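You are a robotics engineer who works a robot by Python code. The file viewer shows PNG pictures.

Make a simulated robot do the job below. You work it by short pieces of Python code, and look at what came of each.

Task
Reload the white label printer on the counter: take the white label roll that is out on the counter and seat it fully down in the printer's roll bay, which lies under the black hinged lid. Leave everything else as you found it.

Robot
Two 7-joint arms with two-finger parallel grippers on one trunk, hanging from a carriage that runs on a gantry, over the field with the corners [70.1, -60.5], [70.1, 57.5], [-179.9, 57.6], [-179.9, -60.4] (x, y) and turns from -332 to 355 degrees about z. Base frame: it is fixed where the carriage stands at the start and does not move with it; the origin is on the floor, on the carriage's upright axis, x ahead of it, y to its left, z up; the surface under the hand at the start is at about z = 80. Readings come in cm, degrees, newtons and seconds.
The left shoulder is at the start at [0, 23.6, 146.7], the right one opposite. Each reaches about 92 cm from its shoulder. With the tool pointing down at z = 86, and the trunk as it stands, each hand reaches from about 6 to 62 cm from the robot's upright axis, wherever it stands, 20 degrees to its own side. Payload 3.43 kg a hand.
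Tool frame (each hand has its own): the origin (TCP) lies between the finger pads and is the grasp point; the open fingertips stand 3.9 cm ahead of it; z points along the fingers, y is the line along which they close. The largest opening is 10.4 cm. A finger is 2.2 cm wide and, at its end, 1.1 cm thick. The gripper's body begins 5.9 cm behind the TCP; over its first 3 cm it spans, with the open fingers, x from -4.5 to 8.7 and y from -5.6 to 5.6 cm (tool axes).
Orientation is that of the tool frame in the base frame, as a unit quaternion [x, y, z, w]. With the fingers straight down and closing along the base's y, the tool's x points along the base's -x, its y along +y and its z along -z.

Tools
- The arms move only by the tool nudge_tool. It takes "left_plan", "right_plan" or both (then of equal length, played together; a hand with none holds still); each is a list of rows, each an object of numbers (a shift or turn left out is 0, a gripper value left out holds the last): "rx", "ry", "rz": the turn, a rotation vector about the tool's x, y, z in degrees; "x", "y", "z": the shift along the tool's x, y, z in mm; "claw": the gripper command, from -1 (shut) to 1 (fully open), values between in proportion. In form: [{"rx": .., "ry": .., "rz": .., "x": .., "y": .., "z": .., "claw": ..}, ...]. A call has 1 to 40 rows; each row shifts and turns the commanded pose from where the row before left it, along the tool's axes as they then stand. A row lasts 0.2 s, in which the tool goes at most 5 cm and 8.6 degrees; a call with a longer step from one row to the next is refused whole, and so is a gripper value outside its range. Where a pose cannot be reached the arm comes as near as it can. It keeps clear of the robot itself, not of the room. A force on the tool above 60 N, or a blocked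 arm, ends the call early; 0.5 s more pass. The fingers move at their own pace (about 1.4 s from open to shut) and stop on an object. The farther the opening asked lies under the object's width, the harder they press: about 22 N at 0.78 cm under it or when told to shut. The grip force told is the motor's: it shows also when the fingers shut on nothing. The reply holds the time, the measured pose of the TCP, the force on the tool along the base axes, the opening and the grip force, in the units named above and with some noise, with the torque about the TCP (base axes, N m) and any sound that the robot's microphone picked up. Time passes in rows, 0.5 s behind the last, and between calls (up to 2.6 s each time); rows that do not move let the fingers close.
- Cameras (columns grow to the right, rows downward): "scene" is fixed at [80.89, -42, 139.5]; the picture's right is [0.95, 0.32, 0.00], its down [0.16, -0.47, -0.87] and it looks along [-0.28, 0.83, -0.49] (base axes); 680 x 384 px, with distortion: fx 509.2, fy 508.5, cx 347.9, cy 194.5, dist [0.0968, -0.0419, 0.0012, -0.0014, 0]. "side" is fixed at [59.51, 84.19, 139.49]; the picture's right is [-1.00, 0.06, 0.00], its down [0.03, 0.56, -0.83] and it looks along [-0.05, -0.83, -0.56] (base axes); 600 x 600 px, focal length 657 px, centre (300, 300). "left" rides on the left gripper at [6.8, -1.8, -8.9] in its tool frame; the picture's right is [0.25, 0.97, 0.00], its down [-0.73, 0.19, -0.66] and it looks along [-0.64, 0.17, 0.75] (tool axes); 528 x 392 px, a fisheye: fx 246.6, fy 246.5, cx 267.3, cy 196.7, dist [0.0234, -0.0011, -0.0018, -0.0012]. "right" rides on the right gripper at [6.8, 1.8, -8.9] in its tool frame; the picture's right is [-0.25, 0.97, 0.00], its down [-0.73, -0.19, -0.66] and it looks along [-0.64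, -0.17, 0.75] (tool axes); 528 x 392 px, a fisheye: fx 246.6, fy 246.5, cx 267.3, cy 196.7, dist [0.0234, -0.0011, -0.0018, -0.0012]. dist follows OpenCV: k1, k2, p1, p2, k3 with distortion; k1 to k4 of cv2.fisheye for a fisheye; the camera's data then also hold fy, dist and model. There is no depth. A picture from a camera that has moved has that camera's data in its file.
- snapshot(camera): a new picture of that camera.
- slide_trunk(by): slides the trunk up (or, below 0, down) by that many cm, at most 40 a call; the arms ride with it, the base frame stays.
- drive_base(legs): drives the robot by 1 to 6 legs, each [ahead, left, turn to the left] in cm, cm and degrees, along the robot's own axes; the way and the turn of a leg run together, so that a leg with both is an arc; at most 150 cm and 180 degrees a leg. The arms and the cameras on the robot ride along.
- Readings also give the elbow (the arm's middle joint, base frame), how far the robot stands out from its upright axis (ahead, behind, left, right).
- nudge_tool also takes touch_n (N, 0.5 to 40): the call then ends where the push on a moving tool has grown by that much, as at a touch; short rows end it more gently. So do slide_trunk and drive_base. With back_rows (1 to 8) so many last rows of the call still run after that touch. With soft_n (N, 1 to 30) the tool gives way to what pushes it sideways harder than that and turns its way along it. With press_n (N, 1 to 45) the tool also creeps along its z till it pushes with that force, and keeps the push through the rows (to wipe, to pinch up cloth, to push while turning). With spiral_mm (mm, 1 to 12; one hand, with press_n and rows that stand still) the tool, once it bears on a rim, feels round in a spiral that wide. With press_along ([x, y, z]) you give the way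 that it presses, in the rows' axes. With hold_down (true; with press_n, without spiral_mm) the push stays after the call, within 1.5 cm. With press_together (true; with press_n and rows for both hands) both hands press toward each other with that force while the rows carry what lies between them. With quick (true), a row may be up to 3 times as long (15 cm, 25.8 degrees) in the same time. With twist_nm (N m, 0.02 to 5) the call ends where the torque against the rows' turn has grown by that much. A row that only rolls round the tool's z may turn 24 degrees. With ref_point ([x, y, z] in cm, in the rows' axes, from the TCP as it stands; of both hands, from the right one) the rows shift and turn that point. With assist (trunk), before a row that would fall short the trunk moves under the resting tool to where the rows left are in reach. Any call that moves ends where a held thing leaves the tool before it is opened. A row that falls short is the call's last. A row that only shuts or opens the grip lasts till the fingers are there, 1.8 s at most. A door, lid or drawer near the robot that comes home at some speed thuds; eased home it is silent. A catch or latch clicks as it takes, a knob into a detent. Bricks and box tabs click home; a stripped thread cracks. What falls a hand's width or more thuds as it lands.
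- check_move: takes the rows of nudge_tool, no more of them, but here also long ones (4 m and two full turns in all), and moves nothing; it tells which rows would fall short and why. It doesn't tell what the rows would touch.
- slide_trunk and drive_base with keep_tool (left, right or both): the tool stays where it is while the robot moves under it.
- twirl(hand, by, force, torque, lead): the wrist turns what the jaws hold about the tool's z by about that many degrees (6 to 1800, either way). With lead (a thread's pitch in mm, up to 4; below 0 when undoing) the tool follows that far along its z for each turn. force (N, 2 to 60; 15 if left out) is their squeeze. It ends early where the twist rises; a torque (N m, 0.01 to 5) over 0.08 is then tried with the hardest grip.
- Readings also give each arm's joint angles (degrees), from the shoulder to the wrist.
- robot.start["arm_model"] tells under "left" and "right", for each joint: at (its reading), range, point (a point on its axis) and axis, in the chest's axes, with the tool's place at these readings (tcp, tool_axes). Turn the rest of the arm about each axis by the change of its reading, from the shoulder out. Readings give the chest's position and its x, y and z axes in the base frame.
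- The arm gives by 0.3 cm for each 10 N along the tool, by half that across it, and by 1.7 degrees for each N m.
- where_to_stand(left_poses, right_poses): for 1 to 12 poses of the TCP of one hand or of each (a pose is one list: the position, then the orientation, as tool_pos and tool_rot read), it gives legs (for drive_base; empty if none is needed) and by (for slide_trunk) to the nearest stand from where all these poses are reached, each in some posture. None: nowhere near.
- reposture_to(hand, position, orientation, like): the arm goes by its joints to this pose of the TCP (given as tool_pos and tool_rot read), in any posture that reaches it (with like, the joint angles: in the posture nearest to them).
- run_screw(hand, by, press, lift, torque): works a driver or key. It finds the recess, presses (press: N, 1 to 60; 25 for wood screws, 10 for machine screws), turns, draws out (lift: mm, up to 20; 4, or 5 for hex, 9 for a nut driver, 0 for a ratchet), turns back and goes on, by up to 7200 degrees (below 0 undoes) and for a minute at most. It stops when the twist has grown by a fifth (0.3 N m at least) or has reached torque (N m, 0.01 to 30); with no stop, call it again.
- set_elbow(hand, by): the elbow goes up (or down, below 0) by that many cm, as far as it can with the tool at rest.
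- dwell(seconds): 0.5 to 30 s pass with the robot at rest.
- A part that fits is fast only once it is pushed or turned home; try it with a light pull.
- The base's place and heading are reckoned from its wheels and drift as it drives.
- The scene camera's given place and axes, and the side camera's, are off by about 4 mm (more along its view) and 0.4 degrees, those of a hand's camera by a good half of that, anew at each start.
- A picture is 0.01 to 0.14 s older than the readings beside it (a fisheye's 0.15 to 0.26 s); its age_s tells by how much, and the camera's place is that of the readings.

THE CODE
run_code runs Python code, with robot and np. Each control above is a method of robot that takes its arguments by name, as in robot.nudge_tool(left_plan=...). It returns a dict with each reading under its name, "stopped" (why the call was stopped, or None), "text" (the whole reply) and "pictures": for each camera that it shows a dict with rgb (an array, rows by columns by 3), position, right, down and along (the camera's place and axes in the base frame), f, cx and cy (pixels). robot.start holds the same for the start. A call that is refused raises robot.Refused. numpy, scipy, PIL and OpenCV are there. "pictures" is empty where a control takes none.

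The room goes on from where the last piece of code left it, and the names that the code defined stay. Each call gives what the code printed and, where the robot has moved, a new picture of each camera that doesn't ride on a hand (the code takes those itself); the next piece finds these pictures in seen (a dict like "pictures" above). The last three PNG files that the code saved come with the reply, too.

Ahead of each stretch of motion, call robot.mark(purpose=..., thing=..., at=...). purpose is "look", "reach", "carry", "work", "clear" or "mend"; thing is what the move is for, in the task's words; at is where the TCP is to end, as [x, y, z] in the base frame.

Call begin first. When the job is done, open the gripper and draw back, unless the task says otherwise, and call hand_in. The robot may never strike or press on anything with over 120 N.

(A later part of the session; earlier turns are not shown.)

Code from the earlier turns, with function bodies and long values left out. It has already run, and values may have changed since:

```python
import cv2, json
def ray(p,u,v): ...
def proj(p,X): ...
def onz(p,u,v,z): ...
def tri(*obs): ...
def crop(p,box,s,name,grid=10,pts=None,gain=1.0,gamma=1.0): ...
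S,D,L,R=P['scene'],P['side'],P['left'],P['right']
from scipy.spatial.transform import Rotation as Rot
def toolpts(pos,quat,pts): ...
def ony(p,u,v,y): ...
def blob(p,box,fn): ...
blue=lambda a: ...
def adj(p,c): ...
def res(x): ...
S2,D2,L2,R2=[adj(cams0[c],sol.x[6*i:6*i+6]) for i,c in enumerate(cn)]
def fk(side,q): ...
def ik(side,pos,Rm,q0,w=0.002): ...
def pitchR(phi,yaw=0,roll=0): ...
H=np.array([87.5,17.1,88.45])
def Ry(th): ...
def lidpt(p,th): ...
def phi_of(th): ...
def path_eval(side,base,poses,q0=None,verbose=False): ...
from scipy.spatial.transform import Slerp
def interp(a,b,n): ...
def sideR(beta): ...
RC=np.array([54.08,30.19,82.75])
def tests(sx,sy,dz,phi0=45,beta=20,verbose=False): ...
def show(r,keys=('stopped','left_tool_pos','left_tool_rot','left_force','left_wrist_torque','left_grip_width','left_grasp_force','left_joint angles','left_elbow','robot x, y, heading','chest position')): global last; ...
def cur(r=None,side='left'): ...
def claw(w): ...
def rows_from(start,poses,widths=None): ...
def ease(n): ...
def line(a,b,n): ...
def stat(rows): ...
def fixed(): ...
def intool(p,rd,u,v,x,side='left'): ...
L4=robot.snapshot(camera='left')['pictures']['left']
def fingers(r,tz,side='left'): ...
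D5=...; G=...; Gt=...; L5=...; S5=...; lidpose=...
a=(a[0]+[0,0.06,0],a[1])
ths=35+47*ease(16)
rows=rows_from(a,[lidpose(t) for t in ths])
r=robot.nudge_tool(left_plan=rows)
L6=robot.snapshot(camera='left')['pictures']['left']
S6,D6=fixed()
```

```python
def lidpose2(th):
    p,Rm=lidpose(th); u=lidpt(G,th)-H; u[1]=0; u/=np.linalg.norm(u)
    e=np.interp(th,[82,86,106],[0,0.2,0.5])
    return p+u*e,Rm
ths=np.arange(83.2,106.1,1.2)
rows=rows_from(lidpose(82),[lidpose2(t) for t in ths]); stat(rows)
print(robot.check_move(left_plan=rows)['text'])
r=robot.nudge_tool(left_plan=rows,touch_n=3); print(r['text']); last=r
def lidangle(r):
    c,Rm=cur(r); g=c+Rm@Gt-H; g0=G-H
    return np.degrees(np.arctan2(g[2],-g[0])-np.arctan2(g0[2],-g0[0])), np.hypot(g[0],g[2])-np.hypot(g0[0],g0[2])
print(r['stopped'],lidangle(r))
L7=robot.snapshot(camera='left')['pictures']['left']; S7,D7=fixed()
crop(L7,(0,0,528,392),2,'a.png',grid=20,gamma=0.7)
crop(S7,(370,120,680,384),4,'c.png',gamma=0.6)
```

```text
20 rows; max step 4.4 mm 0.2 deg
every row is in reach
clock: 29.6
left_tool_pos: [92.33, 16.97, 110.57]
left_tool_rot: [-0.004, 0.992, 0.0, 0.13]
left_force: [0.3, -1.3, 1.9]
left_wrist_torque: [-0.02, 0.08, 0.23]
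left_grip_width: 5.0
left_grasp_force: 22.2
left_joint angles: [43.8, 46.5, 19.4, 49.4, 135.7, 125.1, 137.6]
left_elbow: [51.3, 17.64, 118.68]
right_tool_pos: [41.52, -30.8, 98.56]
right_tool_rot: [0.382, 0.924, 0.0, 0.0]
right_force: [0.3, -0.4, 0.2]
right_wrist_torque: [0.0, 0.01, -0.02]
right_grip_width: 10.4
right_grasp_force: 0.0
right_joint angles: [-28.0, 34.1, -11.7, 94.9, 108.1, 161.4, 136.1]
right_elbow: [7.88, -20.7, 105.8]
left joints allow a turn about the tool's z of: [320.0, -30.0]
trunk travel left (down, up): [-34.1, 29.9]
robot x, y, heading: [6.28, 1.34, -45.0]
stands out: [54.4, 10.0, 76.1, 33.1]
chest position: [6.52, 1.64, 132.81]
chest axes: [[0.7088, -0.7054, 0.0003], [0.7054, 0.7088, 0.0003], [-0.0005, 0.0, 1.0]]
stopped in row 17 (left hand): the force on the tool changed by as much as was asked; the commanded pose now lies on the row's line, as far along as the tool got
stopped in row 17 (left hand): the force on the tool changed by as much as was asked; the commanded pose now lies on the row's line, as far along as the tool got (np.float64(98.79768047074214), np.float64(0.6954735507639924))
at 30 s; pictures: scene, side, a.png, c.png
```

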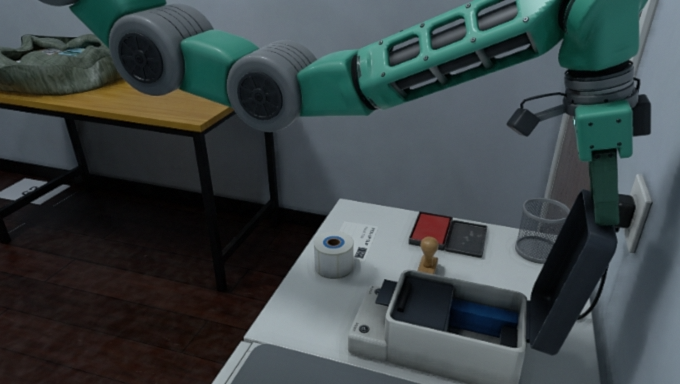

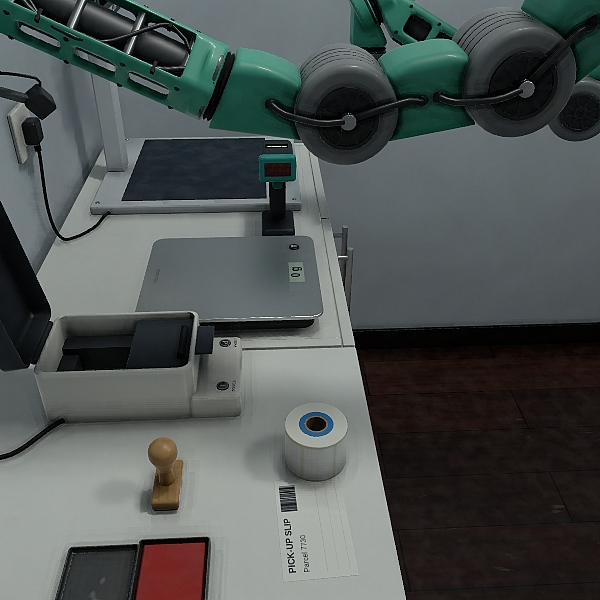

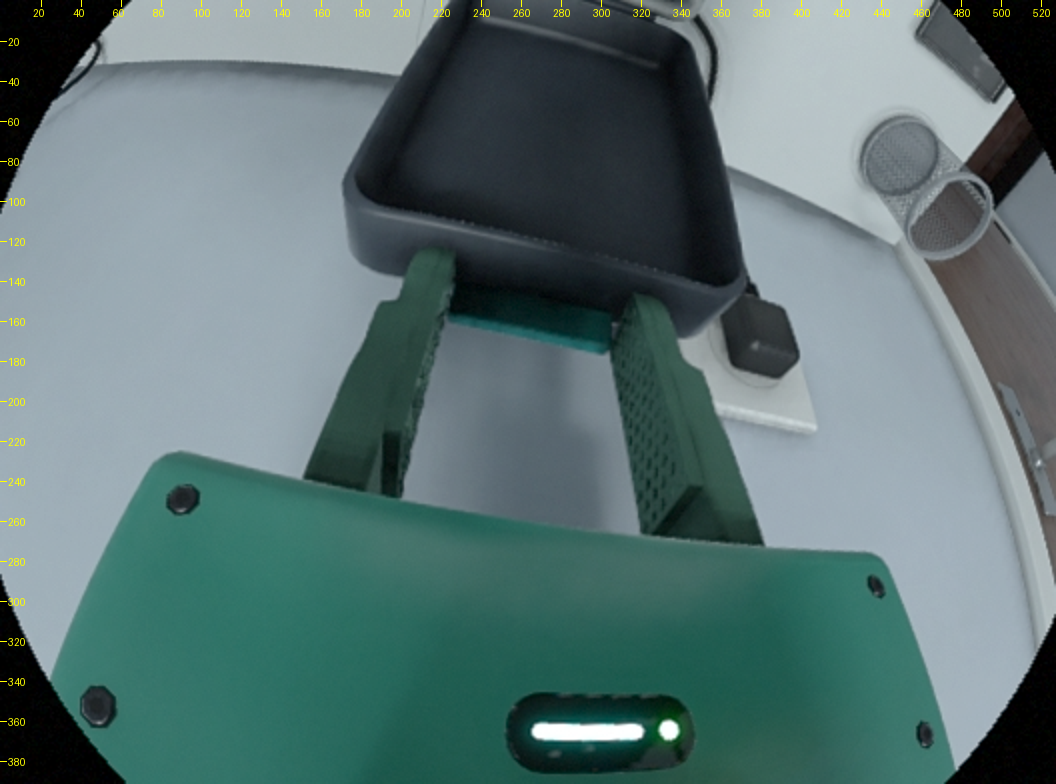

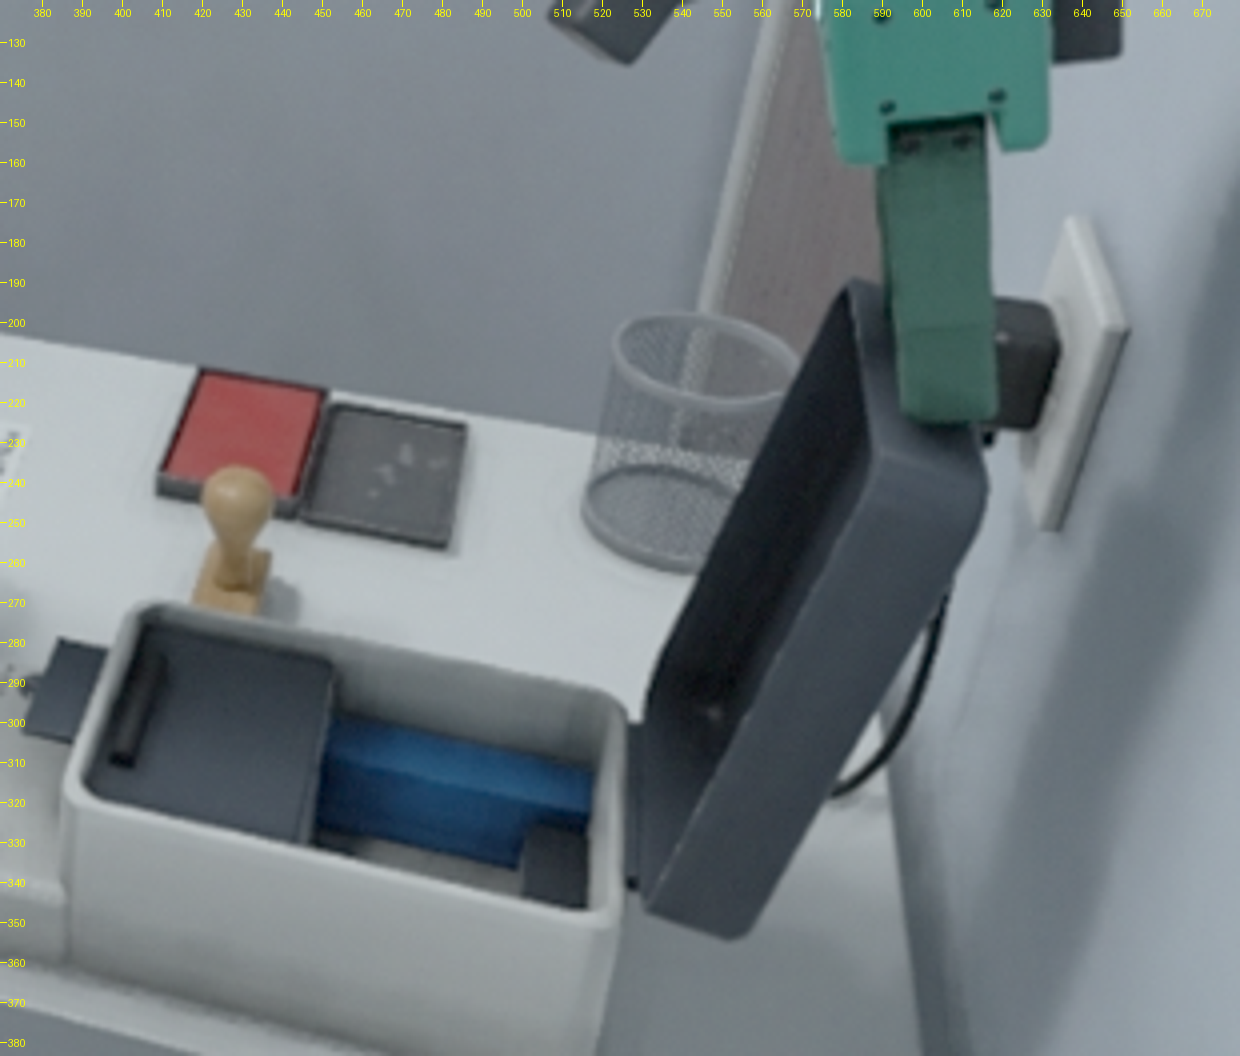

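```python
open_pose=cur(r)
crop(S7,(430,270,540,360),10,'a.png',grid=5,gamma=0.5)
crop(D7,(25,300,205,385),7,'b.png',grid=10,gamma=0.45)
crop(L6,(215,0,365,60),8,'c.png',grid=10,gamma=0.5)
```

```text
at 30 s; pictures: a.png, b.png, c.png
```

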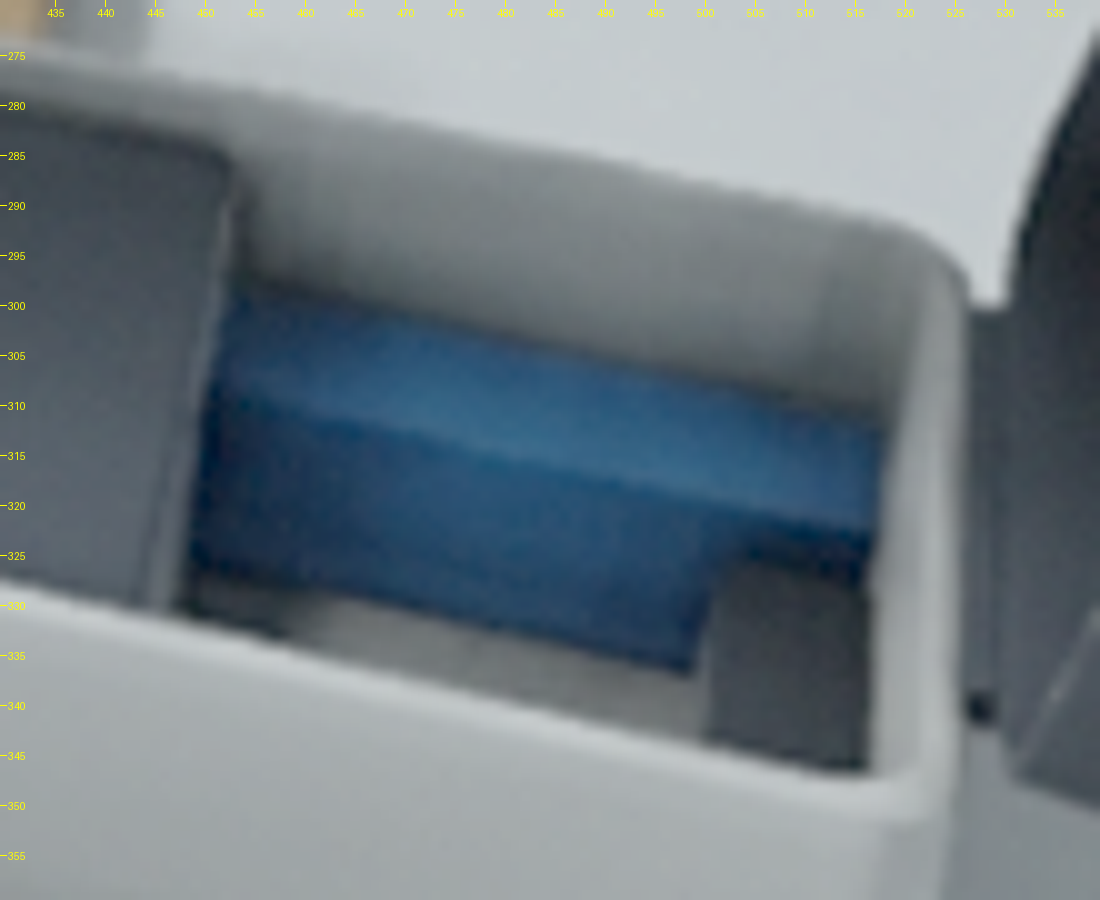

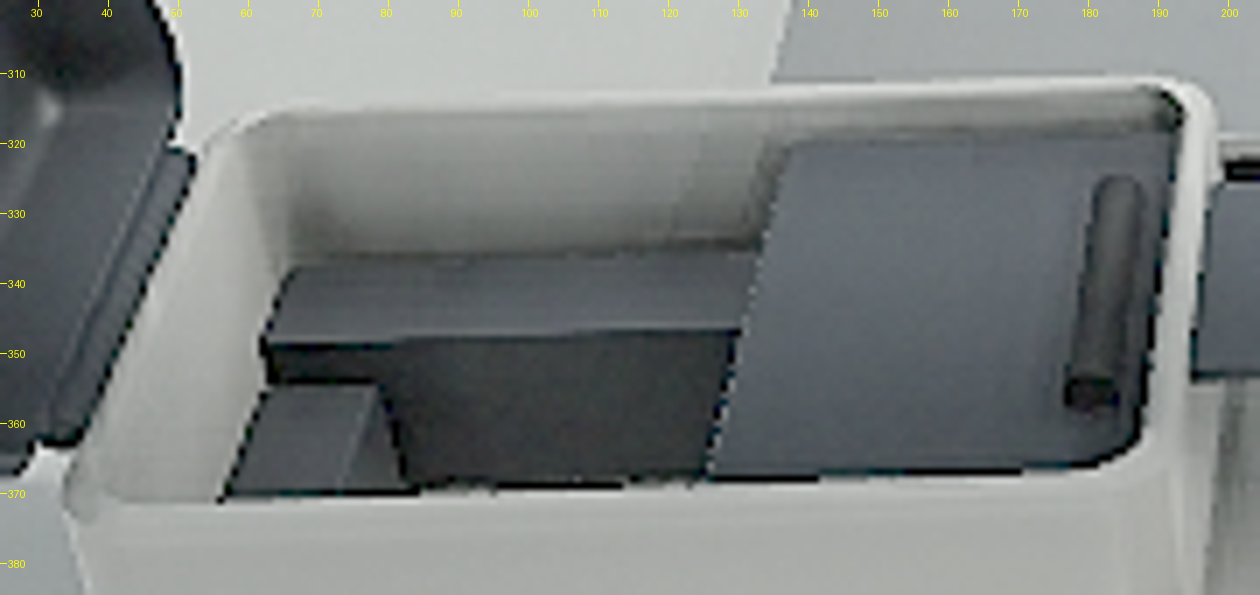

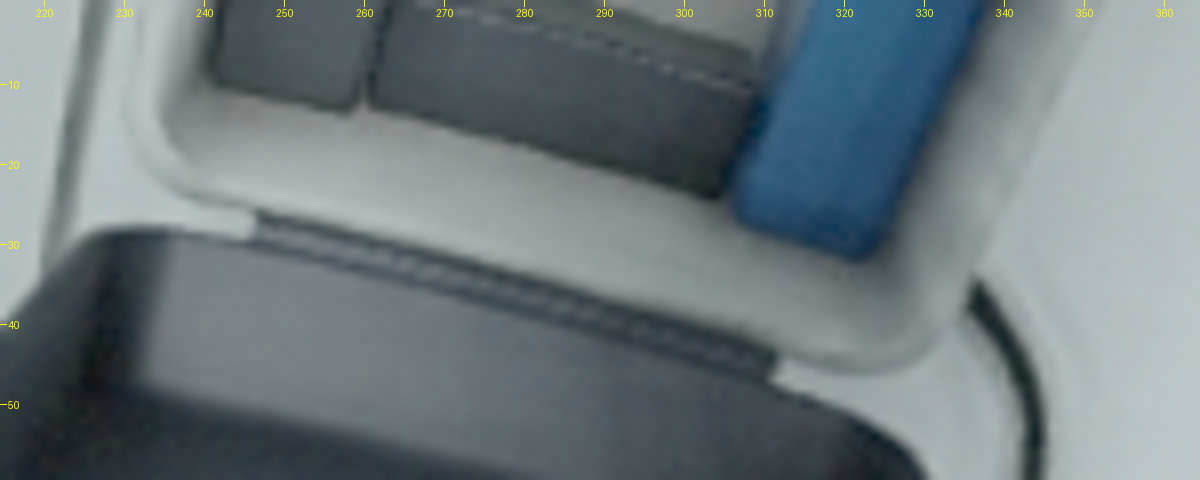

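```python
def onx(p,u,v,x):
    o,d=ray(p,u,v); return (o+d*(x-o[0])/d[0]).round(2)
print('deck rear -y',tri((D7,137.5,319.7),(L5,222.7,52.5)))
print('deck rear +y',tri((S7,452.8,285.5),(L5,323.7,78)))
print('black guide rear inner top',tri((D7,62,348.5),(L5,239,97),(L6,258.7,13.7)))
print('black guide rear outer top',tri((D7,66.3,337.5),(L6,240.7,9.7)))
print('blue rear inner top',tri((S7,517,322.7),(L5,280,110.7),(L6,305.8,27.2)))
print('blue rear outer top',tri((S7,518,312),(L5,296.5,114.5),(L6,323.5,32)))
print('block rear -y top',tri((D7,62.8,354.7),(L6,260.7,12.7)))
print('block rear +y top',tri((S7,516.5,327.5),(L6,304.5,24.3)))
print('block front +y top',tri((S7,501,325),(L6,308.5,11)))
print('block front -y',ony(D7,78.5,354.5,14.05),ony(D7,82.5,368,14.05))
print('blue floor',ony(S7,498.5,337,20.1),ony(S7,449,326.5,20.1))
print('rim',onz(D7,39,371,88.15),onz(D7,59,317.5,88.15),onz(D7,46,343,88.15),onz(D7,41.5,343,88.15),onz(S7,521.5,325,88.15),onz(S7,525.5,325,88.15))
print('rim y',onz(D7,100,314,88.15),onz(D7,100,369.8,88.15),onz(S7,480,283.2,88.15),onz(S7,480,338.8,88.15))
print('hinge ends',tri((D7,52,321.7),(S7,527.7,340.3),(L6,246.3,27.5)),tri((D7,34,362),(S7,528,300.5),(L6,311.3,45)))
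print('deck edge',onz(D7,126,367,87.3),onz(D7,137.5,319.7,87.3),onz(S7,447,328,87.3),onz(S7,452.8,285.5,87.3))
```

```text
deck rear -y (array([76.77, 11.8 , 87.81]), [0.16, 0.16])
deck rear +y (array([76.77, 22.43, 87.65]), [0.18, 0.18])
black guide rear inner top (array([86.86, 14.03, 84.74]), [0.24, 0.3, 0.39])
black guide rear outer top (array([86.87, 11.71, 85.03]), [0.28, 0.28])
blue rear inner top (array([86.87, 20.17, 85.1 ]), [0.3, 0.05, 0.31])
blue rear outer top (array([86.83, 22.58, 85.03]), [0.2, 0.07, 0.22])
block rear -y top (array([86.96, 14.18, 84.05]), [0.31, 0.31])
block rear +y top (array([86.85, 19.95, 84.34]), [0.24, 0.24])
block front +y top (array([84.79, 19.8 , 84.31]), [0.36, 0.36])
block front -y [84.65 14.05 83.84] [84.55 14.05 81.49]
blue floor [84.44 20.1  81.43] [77.   20.1  81.18]
rim [86.6739786  22.41689574 88.15      ] [87.00236829 11.45099883 88.15      ] [87.27282201 16.95539651 88.15      ] [87.83852044 16.92816743 88.15      ] [86.84720532 16.2660069  88.15      ] [87.36375296 16.44907692 88.15      ]
rim y [81.71952215 10.89700352 88.15      ] [79.45698478 22.54727904 88.15      ] [80.58817065 23.49843848 88.15      ] [81.71157966 11.75267102 88.15      ]
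hinge ends (array([87.68, 13.1 , 88.69]), [0.27, 0.08, 0.33]) (array([87.67, 21.09, 88.65]), [0.19, 0.16, 0.32])
deck edge [76.72454775 21.14757826 87.3       ] [76.79424073 11.26262839 87.3       ] [77.18069495 13.19692729 87.3       ] [76.64911632 22.64063416 87.3       ]
at 30 s; pictures: none, as the robot has not moved
```

```python
from scipy.interpolate import CubicSpline, PchipInterpolator
from scipy.spatial.transform import RotationSpline
def flow(wps,vmax=3.2,wmax=7.0,nmin=4):
    Ps=np.array([w[0] for w in wps],float); Rs=Rot.from_matrix([w[1] for w in wps])
    seg=[max(np.linalg.norm(Ps[i+1]-Ps[i])/vmax,np.degrees((Rs[i].inv()*Rs[i+1]).magnitude())/wmax,0.05) for i in range(len(wps)-1)]
    T=np.r_[0,np.cumsum(seg)]
    cs=PchipInterpolator(T,Ps); rv=PchipInterpolator(T,(Rs*Rs[0].inv()).as_rotvec())
    tt=np.linspace(0,T[-1],600); Pp=cs(tt); Rr=Rot.from_rotvec(rv(tt))*Rs[0]
    ds=np.maximum(np.linalg.norm(np.diff(Pp,axis=0),axis=1)/vmax,np.degrees((Rr[:-1].inv()*Rr[1:]).magnitude())/wmax)
    Sx=np.r_[0,np.cumsum(ds)]; n=max(nmin,int(np.ceil(Sx[-1]*1.25)))
    tk=np.interp(ease(n)*Sx[-1],Sx,tt)
    return [(cs(t),(Rot.from_rotvec(rv(t))*Rs[0]).as_matrix()) for t in tk]
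def tipz(w): return np.interp(w,[0,5,5.63,6.96,10.4],[2.2,2.9,3.05,3.3,3.9])
def handpts(w):
    pts=[]
    tz=tipz(w)
    for z in np.linspace(tz,-5.9,8):
        th=1.1 if z>tz-2.4 else 1.9
        for sx in(-1.1,1.1):
            for sy in(-1,1):
                pts+=[[sx,sy*w/2,z],[sx,sy*(w/2+th),z]]
    for z in(-5.9,-9,-12):
        for x in(-2.5,0,2.5):
            for y in np.linspace(-5.6,5.6,5): pts.append([x,y,z])
        for y in(-2,2): pts.append([-4.6,y,z])
    for x in(6.3,8,10):
        for y in(-3.8,0.2):
            for z in(-8,-12): pts.append([x,y,z])
    for z,rad in((-14,4.5),(-18,5.5),(-22,7)):
        for a in np.arange(0,6.28,0.52): pts.append([rad*np.cos(a),rad*np.sin(a),z])
    return np.array(pts)
boxes={'counter':([46.7,-90,0],[98.5,55,80]),'wall':([99.8,-200,0],[120,200,250]),'panel':([63.1,11.1,80],[68.5,23.1,84.1]),'lip':([66.2,14.2,87.8],[68.5,20,88.2]),
 'body':([68.4,11.1,80],[87.5,23.1,88.2]),'scale':([50,-19,80],[80,7.5,84.5]),'stamp':([69,30,80],[73,38.5,87.7])}
def clear(poses,ws,lid=99,skip=(),roll=None):
    out={}
    for i,((p,Rm),w) in enumerate(zip(poses,ws)):
        X=p+handpts(w)@Rm.T
        ds={k:np.linalg.norm(np.maximum(np.maximum(np.array(a)-X,X-np.array(b)),0),axis=1).min() for k,(a,b) in boxes.items()}
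        Y=H+(X-H)@Ry(lid); ds['lid']=np.linalg.norm(np.maximum(np.maximum(np.array([68.4,11.1,88.15])-Y,Y-np.array([87.4,23.1,92.3])),0),axis=1).min()
        if roll=='up': ds['roll']=np.hypot(np.maximum(np.linalg.norm(X[:,:2]-RC[:2],axis=1)-3.55,0),np.maximum(X[:,2]-85.5,0)).min()
        elif roll is not None: ds['roll']=np.hypot(np.maximum(np.linalg.norm(X[:,[0,2]]-roll[[0,2]],axis=1)-3.55,0),np.maximum(abs(X[:,1]-roll[1])-2.75,0)).min()
        for k,d in ds.items():
            if k not in skip and (k not in out or d<out[k][0]): out[k]=(round(float(d),1),i)
    return out
BETA=28
Rp_=sideR(BETA)
cross=np.array([54.08,30.19,82.95])
pick=(cross-Rp_[:,2]*1.6,Rp_)
prepick=(pick[0]-Rp_[:,2]*6.0,Rp_)
c0=cur(r)
def mixR(A,B,t): return Slerp([0,1],Rot.from_matrix([A,B]))(t).as_matrix()
wps=[c0,(c0[0]+[-0.3,0,2.8],c0[1]),(np.array([82,17.5,113]),mixR(c0[1],Rp_,0.1)),(np.array([62,20,101]),mixR(c0[1],Rp_,0.68)),(prepick[0]+[0.3,-1.5,3.5],mixR(c0[1],Rp_,0.97)),prepick]
poses=flow(wps); ws=list(np.clip(np.linspace(5.6,5.6+0.45*len(poses),len(poses)),0,10.4))
rows=rows_from(c0,poses,ws); stat(rows); print(clear(poses,ws,roll='up'),clear([pick],[10.4],roll='up'))
# tipping
rel=Rp_.T@(RC-pick[0])
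def tip_pose(t,cen): 
    Rm=sideR(BETA+90*t); return np.array(cen)-Rm@rel,Rm
LAY=np.array([55.3,30.0,83.55])
tp=[tip_pose(t,RC*(1-t)+LAY*t+[0,0,2.3*np.sin(np.pi*t)**0.6]) for t in np.linspace(0,0.9999,7)]
regrip=(LAY+[0,0,0.8+3.0],pitchR(90))
ins=(np.array([80.7,17.1,84.85+3.8]),pitchR(90))
seq=poses[2::4]+[prepick,pick]+tp[1:]+interp(tp[-1],regrip,3)+[(np.array([60,26,98.]),pitchR(90)),(ins[0]+[0,0,9],ins[1]),ins]
path_eval('left',(23.1,18.3-23.6,-13.85),seq,q0=np.array(r['left_joint angles'])-[45,0,0,0,0,0,0],verbose=True)
print(clear(tp,[7.1]*7))
print(robot.check_move(left_plan=rows_from(c0,seq))['text'])
```

```text
25 rows; max step 27.3 mm 6.8 deg
{'counter': (3.7, 24), 'wall': (4.6, 0), 'panel': (2.3, 24), 'lip': (4.9, 22), 'body': (6.9, 21), 'scale': (4.8, 24), 'stamp': (9.0, 24), 'lid': (1.6, 0), 'roll': (2.3, 24)} {'counter': (0.9, 0), 'wall': (38.6, 0), 'panel': (2.4, 0), 'lip': (6.3, 0), 'body': (7.2, 0), 'scale': (3.4, 0), 'stamp': (7.8, 0), 'lid': (26.1, 0), 'roll': (1.7, 0)}
[ 89.9  17.1 113.3] [ -1.  42.  27.  52. 128. 135. 130.] 0.0 elbow [ 50.  18. 118.]
[ 80.2  17.6 112.8] [ -3.  14.  61.  47. 108. 154. 104.] 0.0 elbow [ 44.  17. 117.]
[ 71.2  18.6 108.9] [ -8. -12.  92.  34.  90. 158.  81.] 0.0 elbow [ 36.  17. 118.]
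[ 64.3  19.6 103.1] [-14. -32.  95.  41.  76. 158.  63.] 0.0 elbow [ 31.  16. 115.]
[57.9 20.7 96.7] [-21. -49.  93.  48.  73. 147.  60.] 0.0 elbow [ 25.  18. 113.]
[54.3 22.2 89.3] [-25. -53.  83.  48.  75. 135.  65.] 0.0 elbow [ 22.  19. 111.]
[54.1 23.5 86.5] [-24. -50.  79.  47.  78. 129.  69.] 0.0 elbow [ 22.  19. 110.]
[54.1 28.8 83.7] [-15. -50.  74.  48.  83. 116.  75.] 0.0 elbow [ 21.  19. 109.]
[54.3 29.  85.7] [ -9. -59.  78.  61.  99. 109.  68.] 0.0 elbow [ 18.  19. 110.]
[54.5 29.4 86.7] [ -1. -63.  81.  68. 115. 105.  59.] 0.0 elbow [ 17.  18. 111.]
[54.7 29.8 87.1] [  9. -63.  82.  71. 130. 105.  48.] 0.0 elbow [ 18.  17. 112.]
[54.9 30.2 87.1] [ 19. -60.  84.  67. 142. 110.  35.] 0.0 elbow [ 19.  17. 112.]
[55.1 30.6 86.5] [ 28. -53.  84.  59. 152. 118.  23.] 0.0 elbow [ 22.  18. 111.]
[55.3 31.  85. ] [ 35. -42.  81.  47. 158. 127.  11.] 0.0 elbow [ 25.  20. 111.]
[55.3 30.6 85.8] [ 33. -51.  79.  62. 160. 117.  50.] 0.0 elbow [ 22.  17. 110.]
[55.3 30.3 86.6] [ 27. -55.  76.  71. 154. 112.  88.] 0.0 elbow [ 20.  17. 110.]
[55.3 30.  87.4] [ 20. -54.  75.  73. 141. 116. 121.] 0.0 elbow [ 20.  17. 110.]
[60. 26. 98.] [ 12. -51.  91.  67. 130. 135. 118.] 0.0 elbow [ 24.  18. 113.]
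[80.7 17.1 97.6] [ -1.  13.  56.  34. 134. 128. 135.] 0.0 elbow [ 43.  18. 115.]
[80.7 17.1 88.6] [ -1.  14.  45.  33. 143. 113. 144.] 0.0 elbow [ 43.  18. 112.]
{'counter': (1.2, 0), 'wall': (37.5, 6), 'panel': (3.4, 0), 'lip': (6.6, 0), 'body': (8.5, 1), 'scale': (3.4, 0), 'stamp': (8.2, 6), 'lid': (26.7, 0)}
every row is in reach
at 30 s; pictures: scene, side
```

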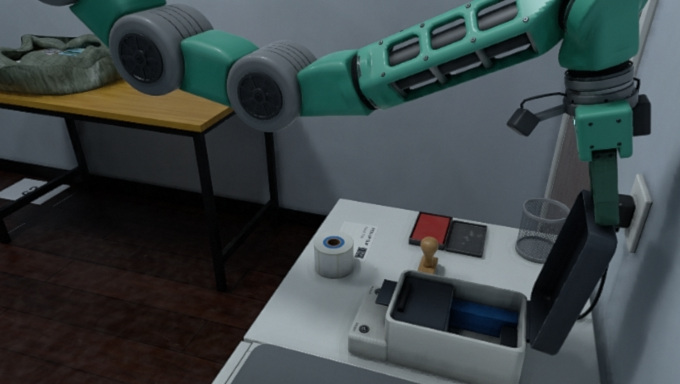

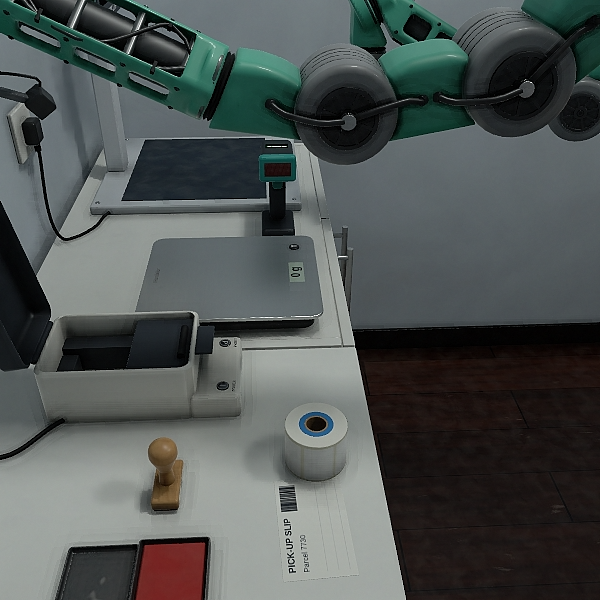

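```python
robot.mark(purpose='clear',thing='black hinged lid',at=[float(v) for v in wps[1][0].round(1)])
ws=list(np.clip(np.linspace(6.0,6.0+0.3*len(poses),len(poses)),0,9.8))
rows=rows_from(c0,poses,ws)
r=robot.nudge_tool(left_plan=[dict(claw=claw(5.8))]); show(r,('stopped','left_force','left_grip_width')); 
print([l for l in r['text'].split('\n') if 'sound' in l or 'heard' in l])
if r['stopped'] is None and r['left_grip_width']>5.4:
    robot.mark(purpose='reach',thing='white label roll',at=[float(v) for v in pick[0].round(1)])
    r=robot.nudge_tool(left_plan=rows); print(r['text']); last=r; print(prepick[0],Rot.from_matrix(prepick[1]).as_quat())
    L8=robot.snapshot(camera='left')['pictures']['left']; S8,D8=fixed()
    circ=lambda c,rad,n=16:[[c[0]+rad*np.cos(a),c[1]+rad*np.sin(a),c[2]] for a in np.linspace(0,2*np.pi,n,endpoint=False)]
    rollpts=np.array(circ([54.08,30.19,85.52],3.55)+circ([54.08,30.19,80],3.55)+[[54.08,30.19,85.52]])
    crop(L8,(0,0,528,392),2,'a.png',grid=20,pts=np.vstack([rollpts,fingers(r,3.8)]),gamma=0.8)
    crop(D8,(230,330,400,500),6,'b.png',pts=np.vstack([rollpts,fingers(r,3.8)]),gamma=0.7)
```

```text
stopped None
left_force [1.1, -1.3, 4.5]
left_grip_width 5.72
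[]
clock: 36.1
left_tool_pos: [54.32, 23.8, 85.69]
left_tool_rot: [0.605, 0.608, 0.369, -0.359]
left_force: [0.6, 0.0, -0.9]
left_wrist_torque: [0.02, 0.0, 0.0]
left_grip_width: 9.73
left_grasp_force: 0.1
left_joint angles: [21.4, -46.3, 69.1, 53.8, 76.7, 129.5, 67.3]
left_elbow: [21.4, 18.88, 108.25]
right_tool_pos: [41.35, -30.82, 98.48]
right_tool_rot: [0.382, 0.924, 0.0, 0.0]
right_force: [0.4, 0.1, -0.1]
right_wrist_torque: [0.0, -0.01, 0.01]
right_grip_width: 10.4
right_grasp_force: 0.0
right_joint angles: [-28.0, 34.4, -12.0, 95.2, 107.5, 162.1, 135.5]
right_elbow: [7.7, -20.77, 105.89]
left joints allow a turn about the tool's z of: [250.0, -110.0]
trunk travel left (down, up): [-34.1, 29.9]
robot x, y, heading: [6.27, 1.34, -45.0]
stands out: [53.9, 19.6, 56.4, 33.2]
chest position: [6.44, 1.56, 132.63]
chest axes: [[0.7088, -0.7054, 0.0], [0.7054, 0.7088, 0.0], [0.0, 0.0, 1.0]]
[54.08       23.47959829 86.51798388] [ 0.60610881  0.60610881  0.36418692 -0.36418692]
at 36 s; pictures: scene, side, a.png, b.png
```

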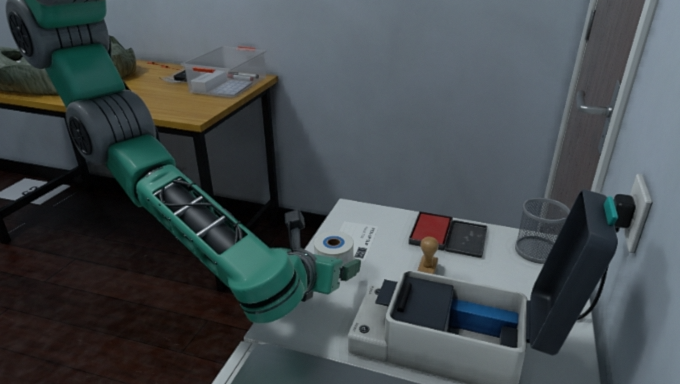

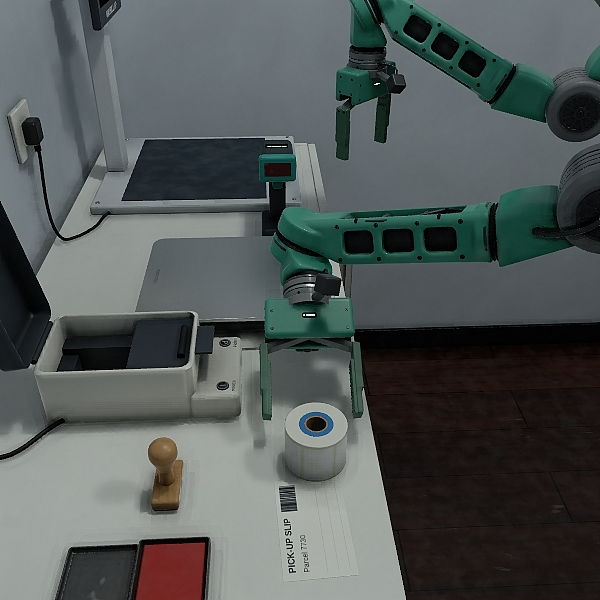

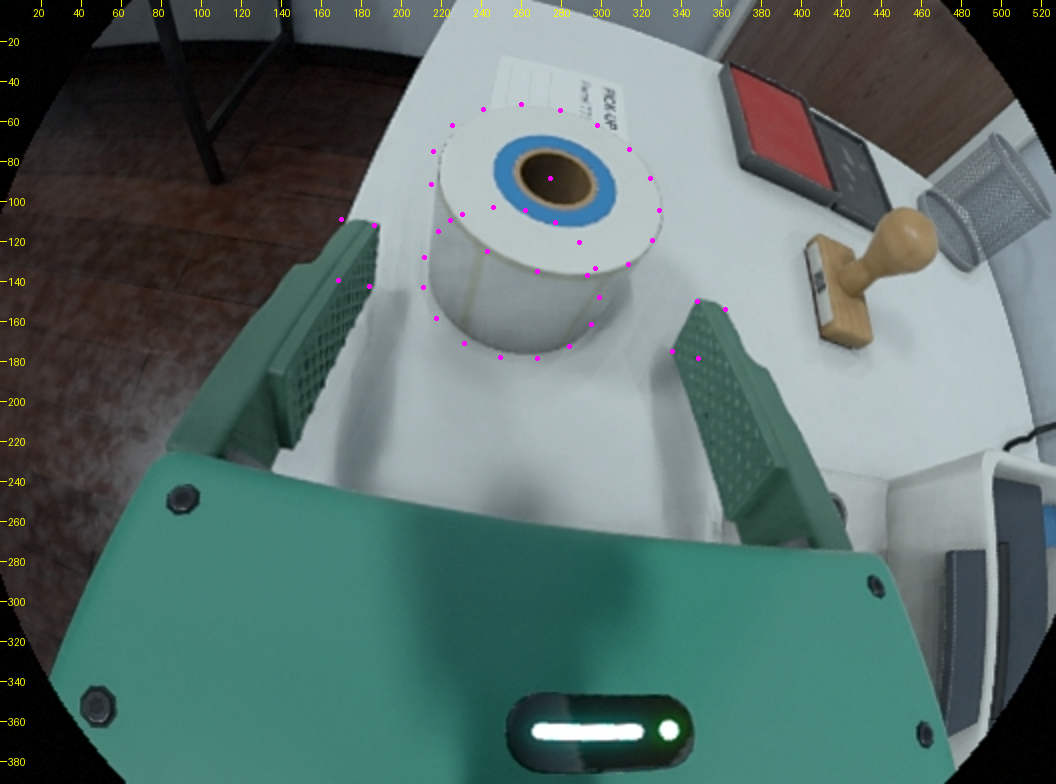

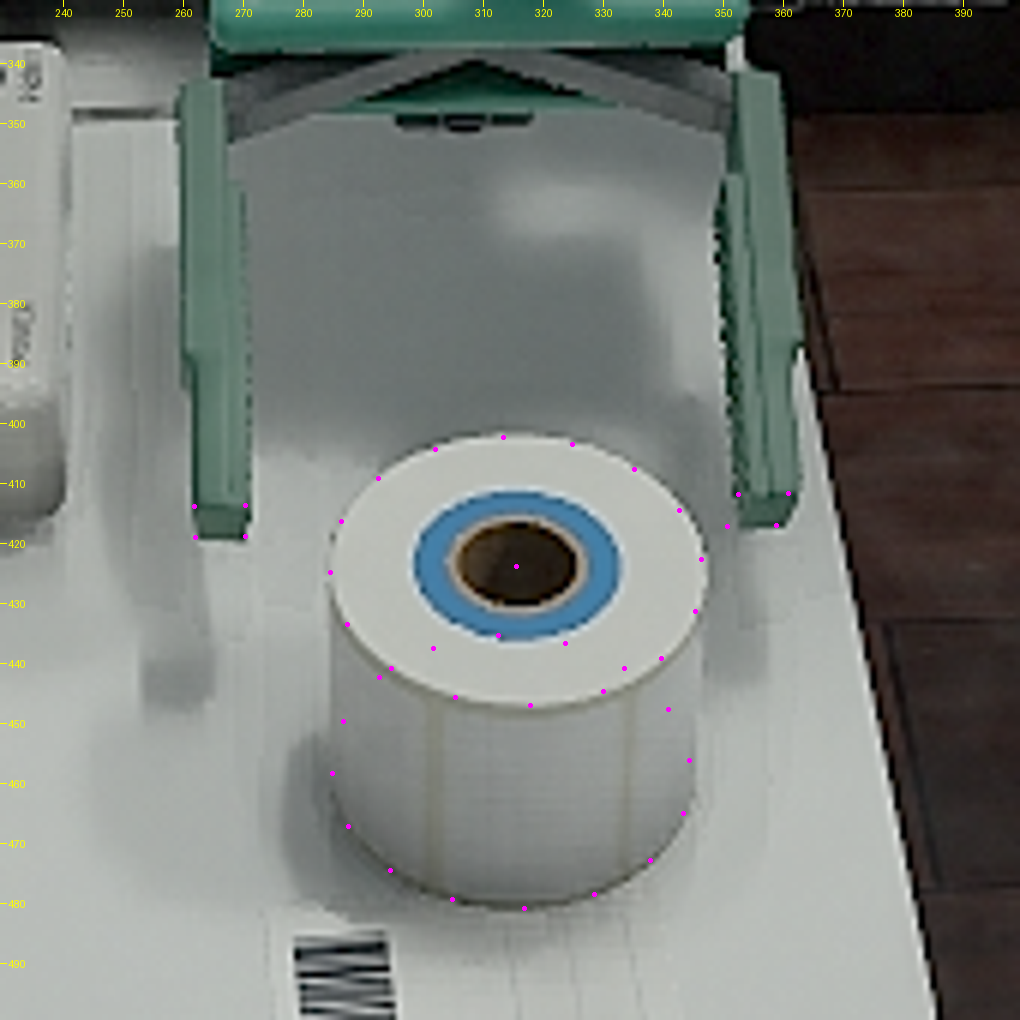

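```python
cross=np.array([54.13,30.19,83.0]); pick=(cross-Rp_[:,2]*1.5,Rp_)
c0=cur(r); poses=line(c0,pick,6)
rows=rows_from(c0,poses,[9.6,9.4,9.2,9.0,8.8,8.6]); stat(rows)
r=robot.nudge_tool(left_plan=rows+[dict(claw=claw(6.3)),dict()]); show(r); print(pick[0])
L9=robot.snapshot(camera='left')['pictures']['left']; S9,D9=fixed()
crop(L9,(0,0,528,392),2,'a.png',grid=20,pts=np.vstack([rollpts,fingers(r,3.3)]),gamma=0.8)
crop(D9,(230,330,400,500),6,'b.png',pts=np.vstack([rollpts,fingers(r,3.3)]),gamma=0.7)
```

```text
6 rows; max step 11.1 mm 0.2 deg
stopped None
left_tool_pos [54.14, 28.71, 83.71]
left_tool_rot [0.606, 0.605, 0.364, -0.366]
left_force [-0.1, 0.7, 0.2]
left_wrist_torque [0.02, 0.03, 0.01]
left_grip_width 7.15
left_grasp_force 17.5
left_joint angles [29.7, -46.7, 64.9, 56.5, 81.3, 117.8, 71.0]
left_elbow [19.63, 18.93, 107.37]
robot x, y, heading [6.27, 1.34, -45.0]
chest position [6.44, 1.57, 132.63]
[54.13       28.86557861 83.70420734]
at 39 s; pictures: scene, side, a.png, b.png
```

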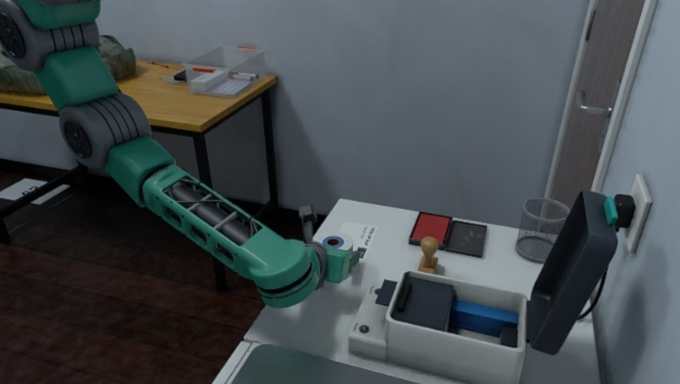

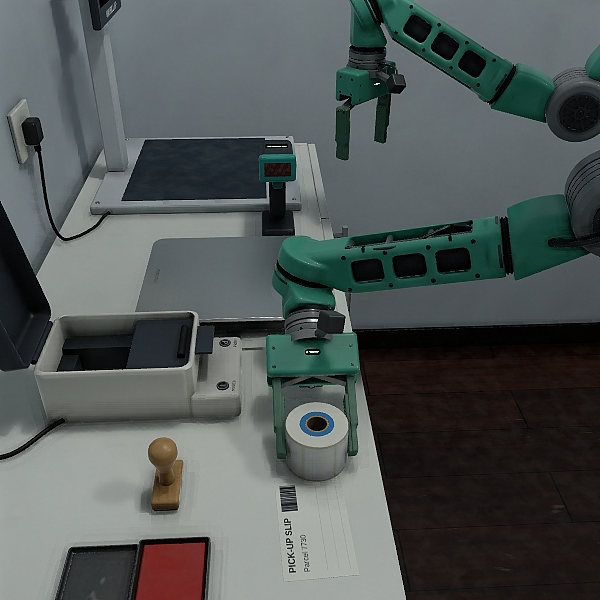

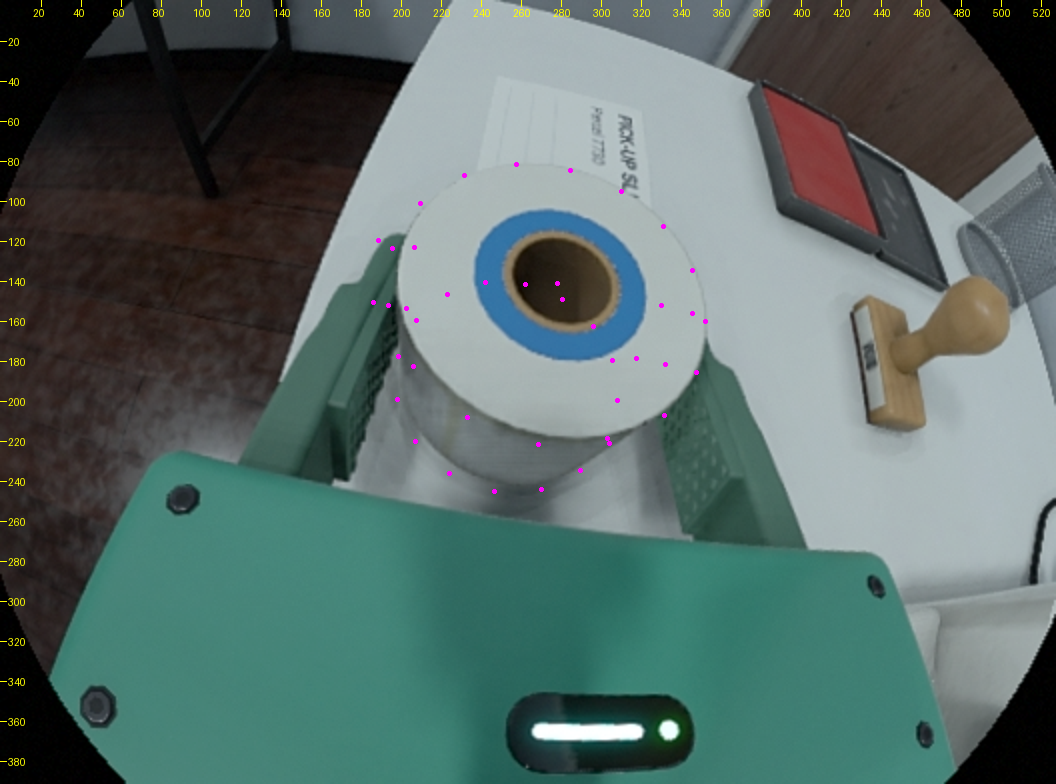

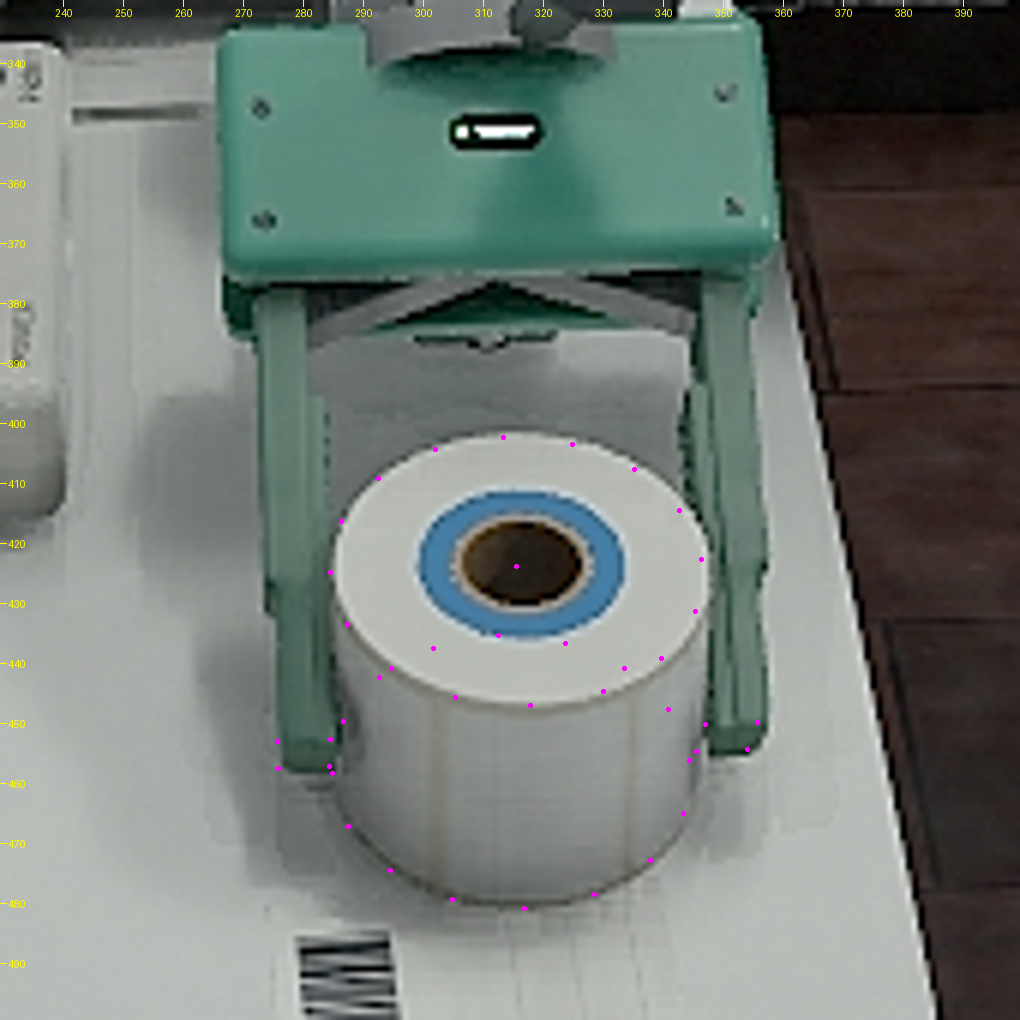

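```python
def shift(a,b,box):
    A=cv2.cvtColor(a['rgb'],cv2.COLOR_RGB2GRAY).astype(np.float32)[box[1]:box[3],box[0]:box[2]]
    B=cv2.cvtColor(b['rgb'],cv2.COLOR_RGB2GRAY).astype(np.float32)[box[1]:box[3],box[0]:box[2]]
    W=np.eye(2,3,dtype=np.float32)
    cc,W=cv2.findTransformECC(A,B,W,cv2.MOTION_TRANSLATION,(3,100,1e-6),None,3)
    return W[:,2].round(2),round(cc,3)
for nm,box in dict(barcode=(274,483,302,515),text=(278,515,312,578),stamp=(140,432,190,515),power=(210,375,240,400),ring=(295,408,338,440)).items():
    print(nm,shift(D,D8,box),shift(D,D9,box))
crop(D,(260,455,370,595),6,'a.png',gamma=1.3,gain=1.3)
crop(D9,(260,455,370,595),6,'b.png',gamma=1.3,gain=1.3)
print([onz(D2,u,v,80).round(1) for u,v in[(274,481),(283,581),(358,574)]])
```

```text
barcode (array([-0.14, -0.14], dtype=float32), 0.976) (array([ 0.36, -0.32], dtype=float32), 0.942)
text (array([-0.04, -0.04], dtype=float32), 0.91) (array([ 0.32, -0.33], dtype=float32), 0.775)
stamp (array([-0.01, -0.02], dtype=float32), 0.992) (array([ 0.01, -0.12], dtype=float32), 0.991)
power (array([-0.08, -0.72], dtype=float32), 0.966) (array([-0.02, -0.72], dtype=float32), 0.972)
ring (array([0.06, 0.06], dtype=float32), 0.998) (array([ 0.77, -0.13], dtype=float32), 0.994)
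[array([59. , 33.5, 80. ]), array([58.4, 46.1, 80. ]), array([50.9, 45.7, 80. ])]
at 39 s; pictures: a.png, b.png
```

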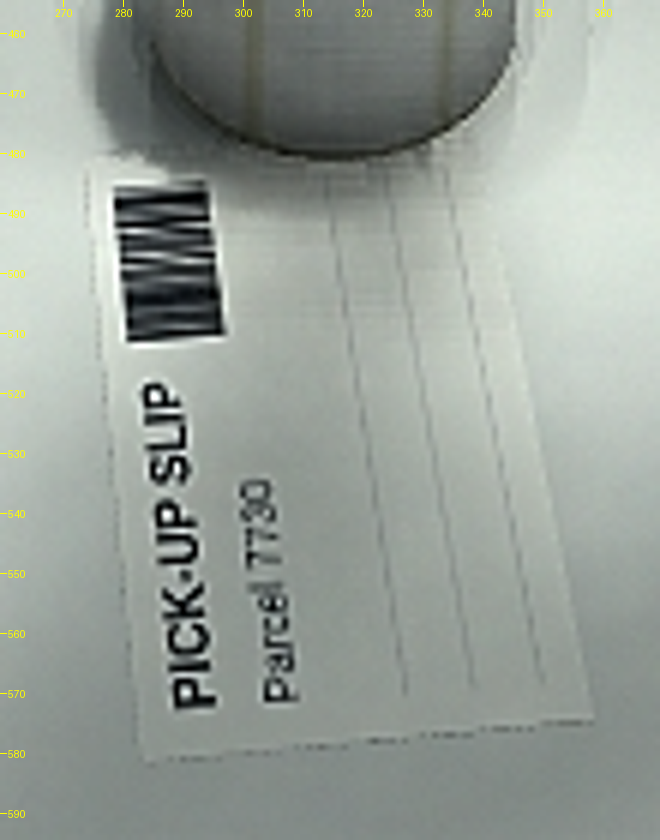

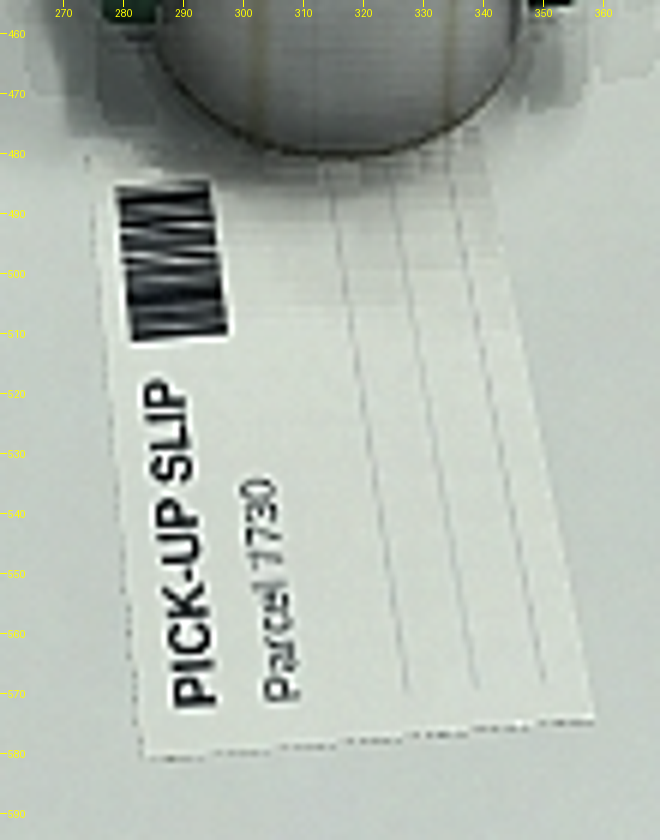

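```python
c0=cur(r); RC=np.array([54.12,30.19,82.76]); rel=c0[1].T@(RC-c0[0]); print(rel); rel[1]=0
c0=(c0[0],Rp_)
LAY=np.array([55.0,28.3,83.58])
def tip_pose(t,cen):
    Rm=sideR(BETA+90*t); return np.array(cen)-Rm@rel,Rm
def cen(t,cl):
    a=np.radians(90*t); c=RC*(1-t)+LAY*t; c[2]=80+3.58*np.sin(a)+2.76*np.cos(a)+cl; return c
wps=[c0,tip_pose(0.02,cen(0.02,0.9))]+[tip_pose(t,cen(t,1.3)) for t in(0.2,0.4,0.6,0.8)]+[tip_pose(1.0,cen(1.0,0.9))]
poses=flow(wps,vmax=1.2,wmax=7.0); rows=rows_from(c0,poses); stat(rows); print(clear(poses,[7.15]*len(poses)))
ck=robot.check_move(left_plan=rows+rows_from(poses[-1],[tip_pose(1.0,cen(1.0,-0.3))]))['text']; print(ck)
if ck.startswith('every row'):
    robot.mark(purpose='carry',thing='white label roll',at=[float(v) for v in tip_pose(1.0,LAY)[0].round(1)])
    r=robot.nudge_tool(left_plan=rows); show(r)
    c,Rm=cur(r); print('roll centre',(c+Rm@rel).round(2),'axis',(Rm@Rp_.T@[0,0,1]).round(3))
    L10=robot.snapshot(camera='left')['pictures']['left']
    print(blob(L9,(225,90,335,190),blue),blob(L10,(225,90,335,190),blue))
    crop(L10,(0,0,528,392),2,'a.png',grid=20,gamma=0.8)
```

```text
[-0.14904103 -0.01663601  1.75237268]
17 rows; max step 7.1 mm 7.0 deg
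{'counter': (1.7, 0), 'wall': (37.8, 15), 'panel': (3.5, 0), 'lip': (6.4, 2), 'body': (8.5, 4), 'scale': (4.2, 0), 'stamp': (8.5, 16), 'lid': (26.8, 0)}
every row is in reach
stopped None
left_tool_pos [55.02, 29.33, 86.11]
left_tool_rot [0.686, 0.686, -0.173, 0.17]
left_force [0.2, 0.6, -1.1]
left_wrist_torque [0.04, -0.02, 0.0]
left_grip_width 7.15
left_grasp_force 17.3
left_joint angles [78.5, -39.5, 67.2, 64.4, 152.6, 136.7, 8.9]
left_elbow [23.68, 18.67, 107.44]
robot x, y, heading [6.27, 1.34, -45.0]
chest position [6.34, 1.53, 132.24]
roll centre [55.01 28.37 84.63] axis [ 0.001  1.    -0.001]
(np.float64(279.5), np.float64(142.06), 5285) (np.float64(279.53), np.float64(142.1), 5052)
at 43 s; pictures: scene, side, a.png
```

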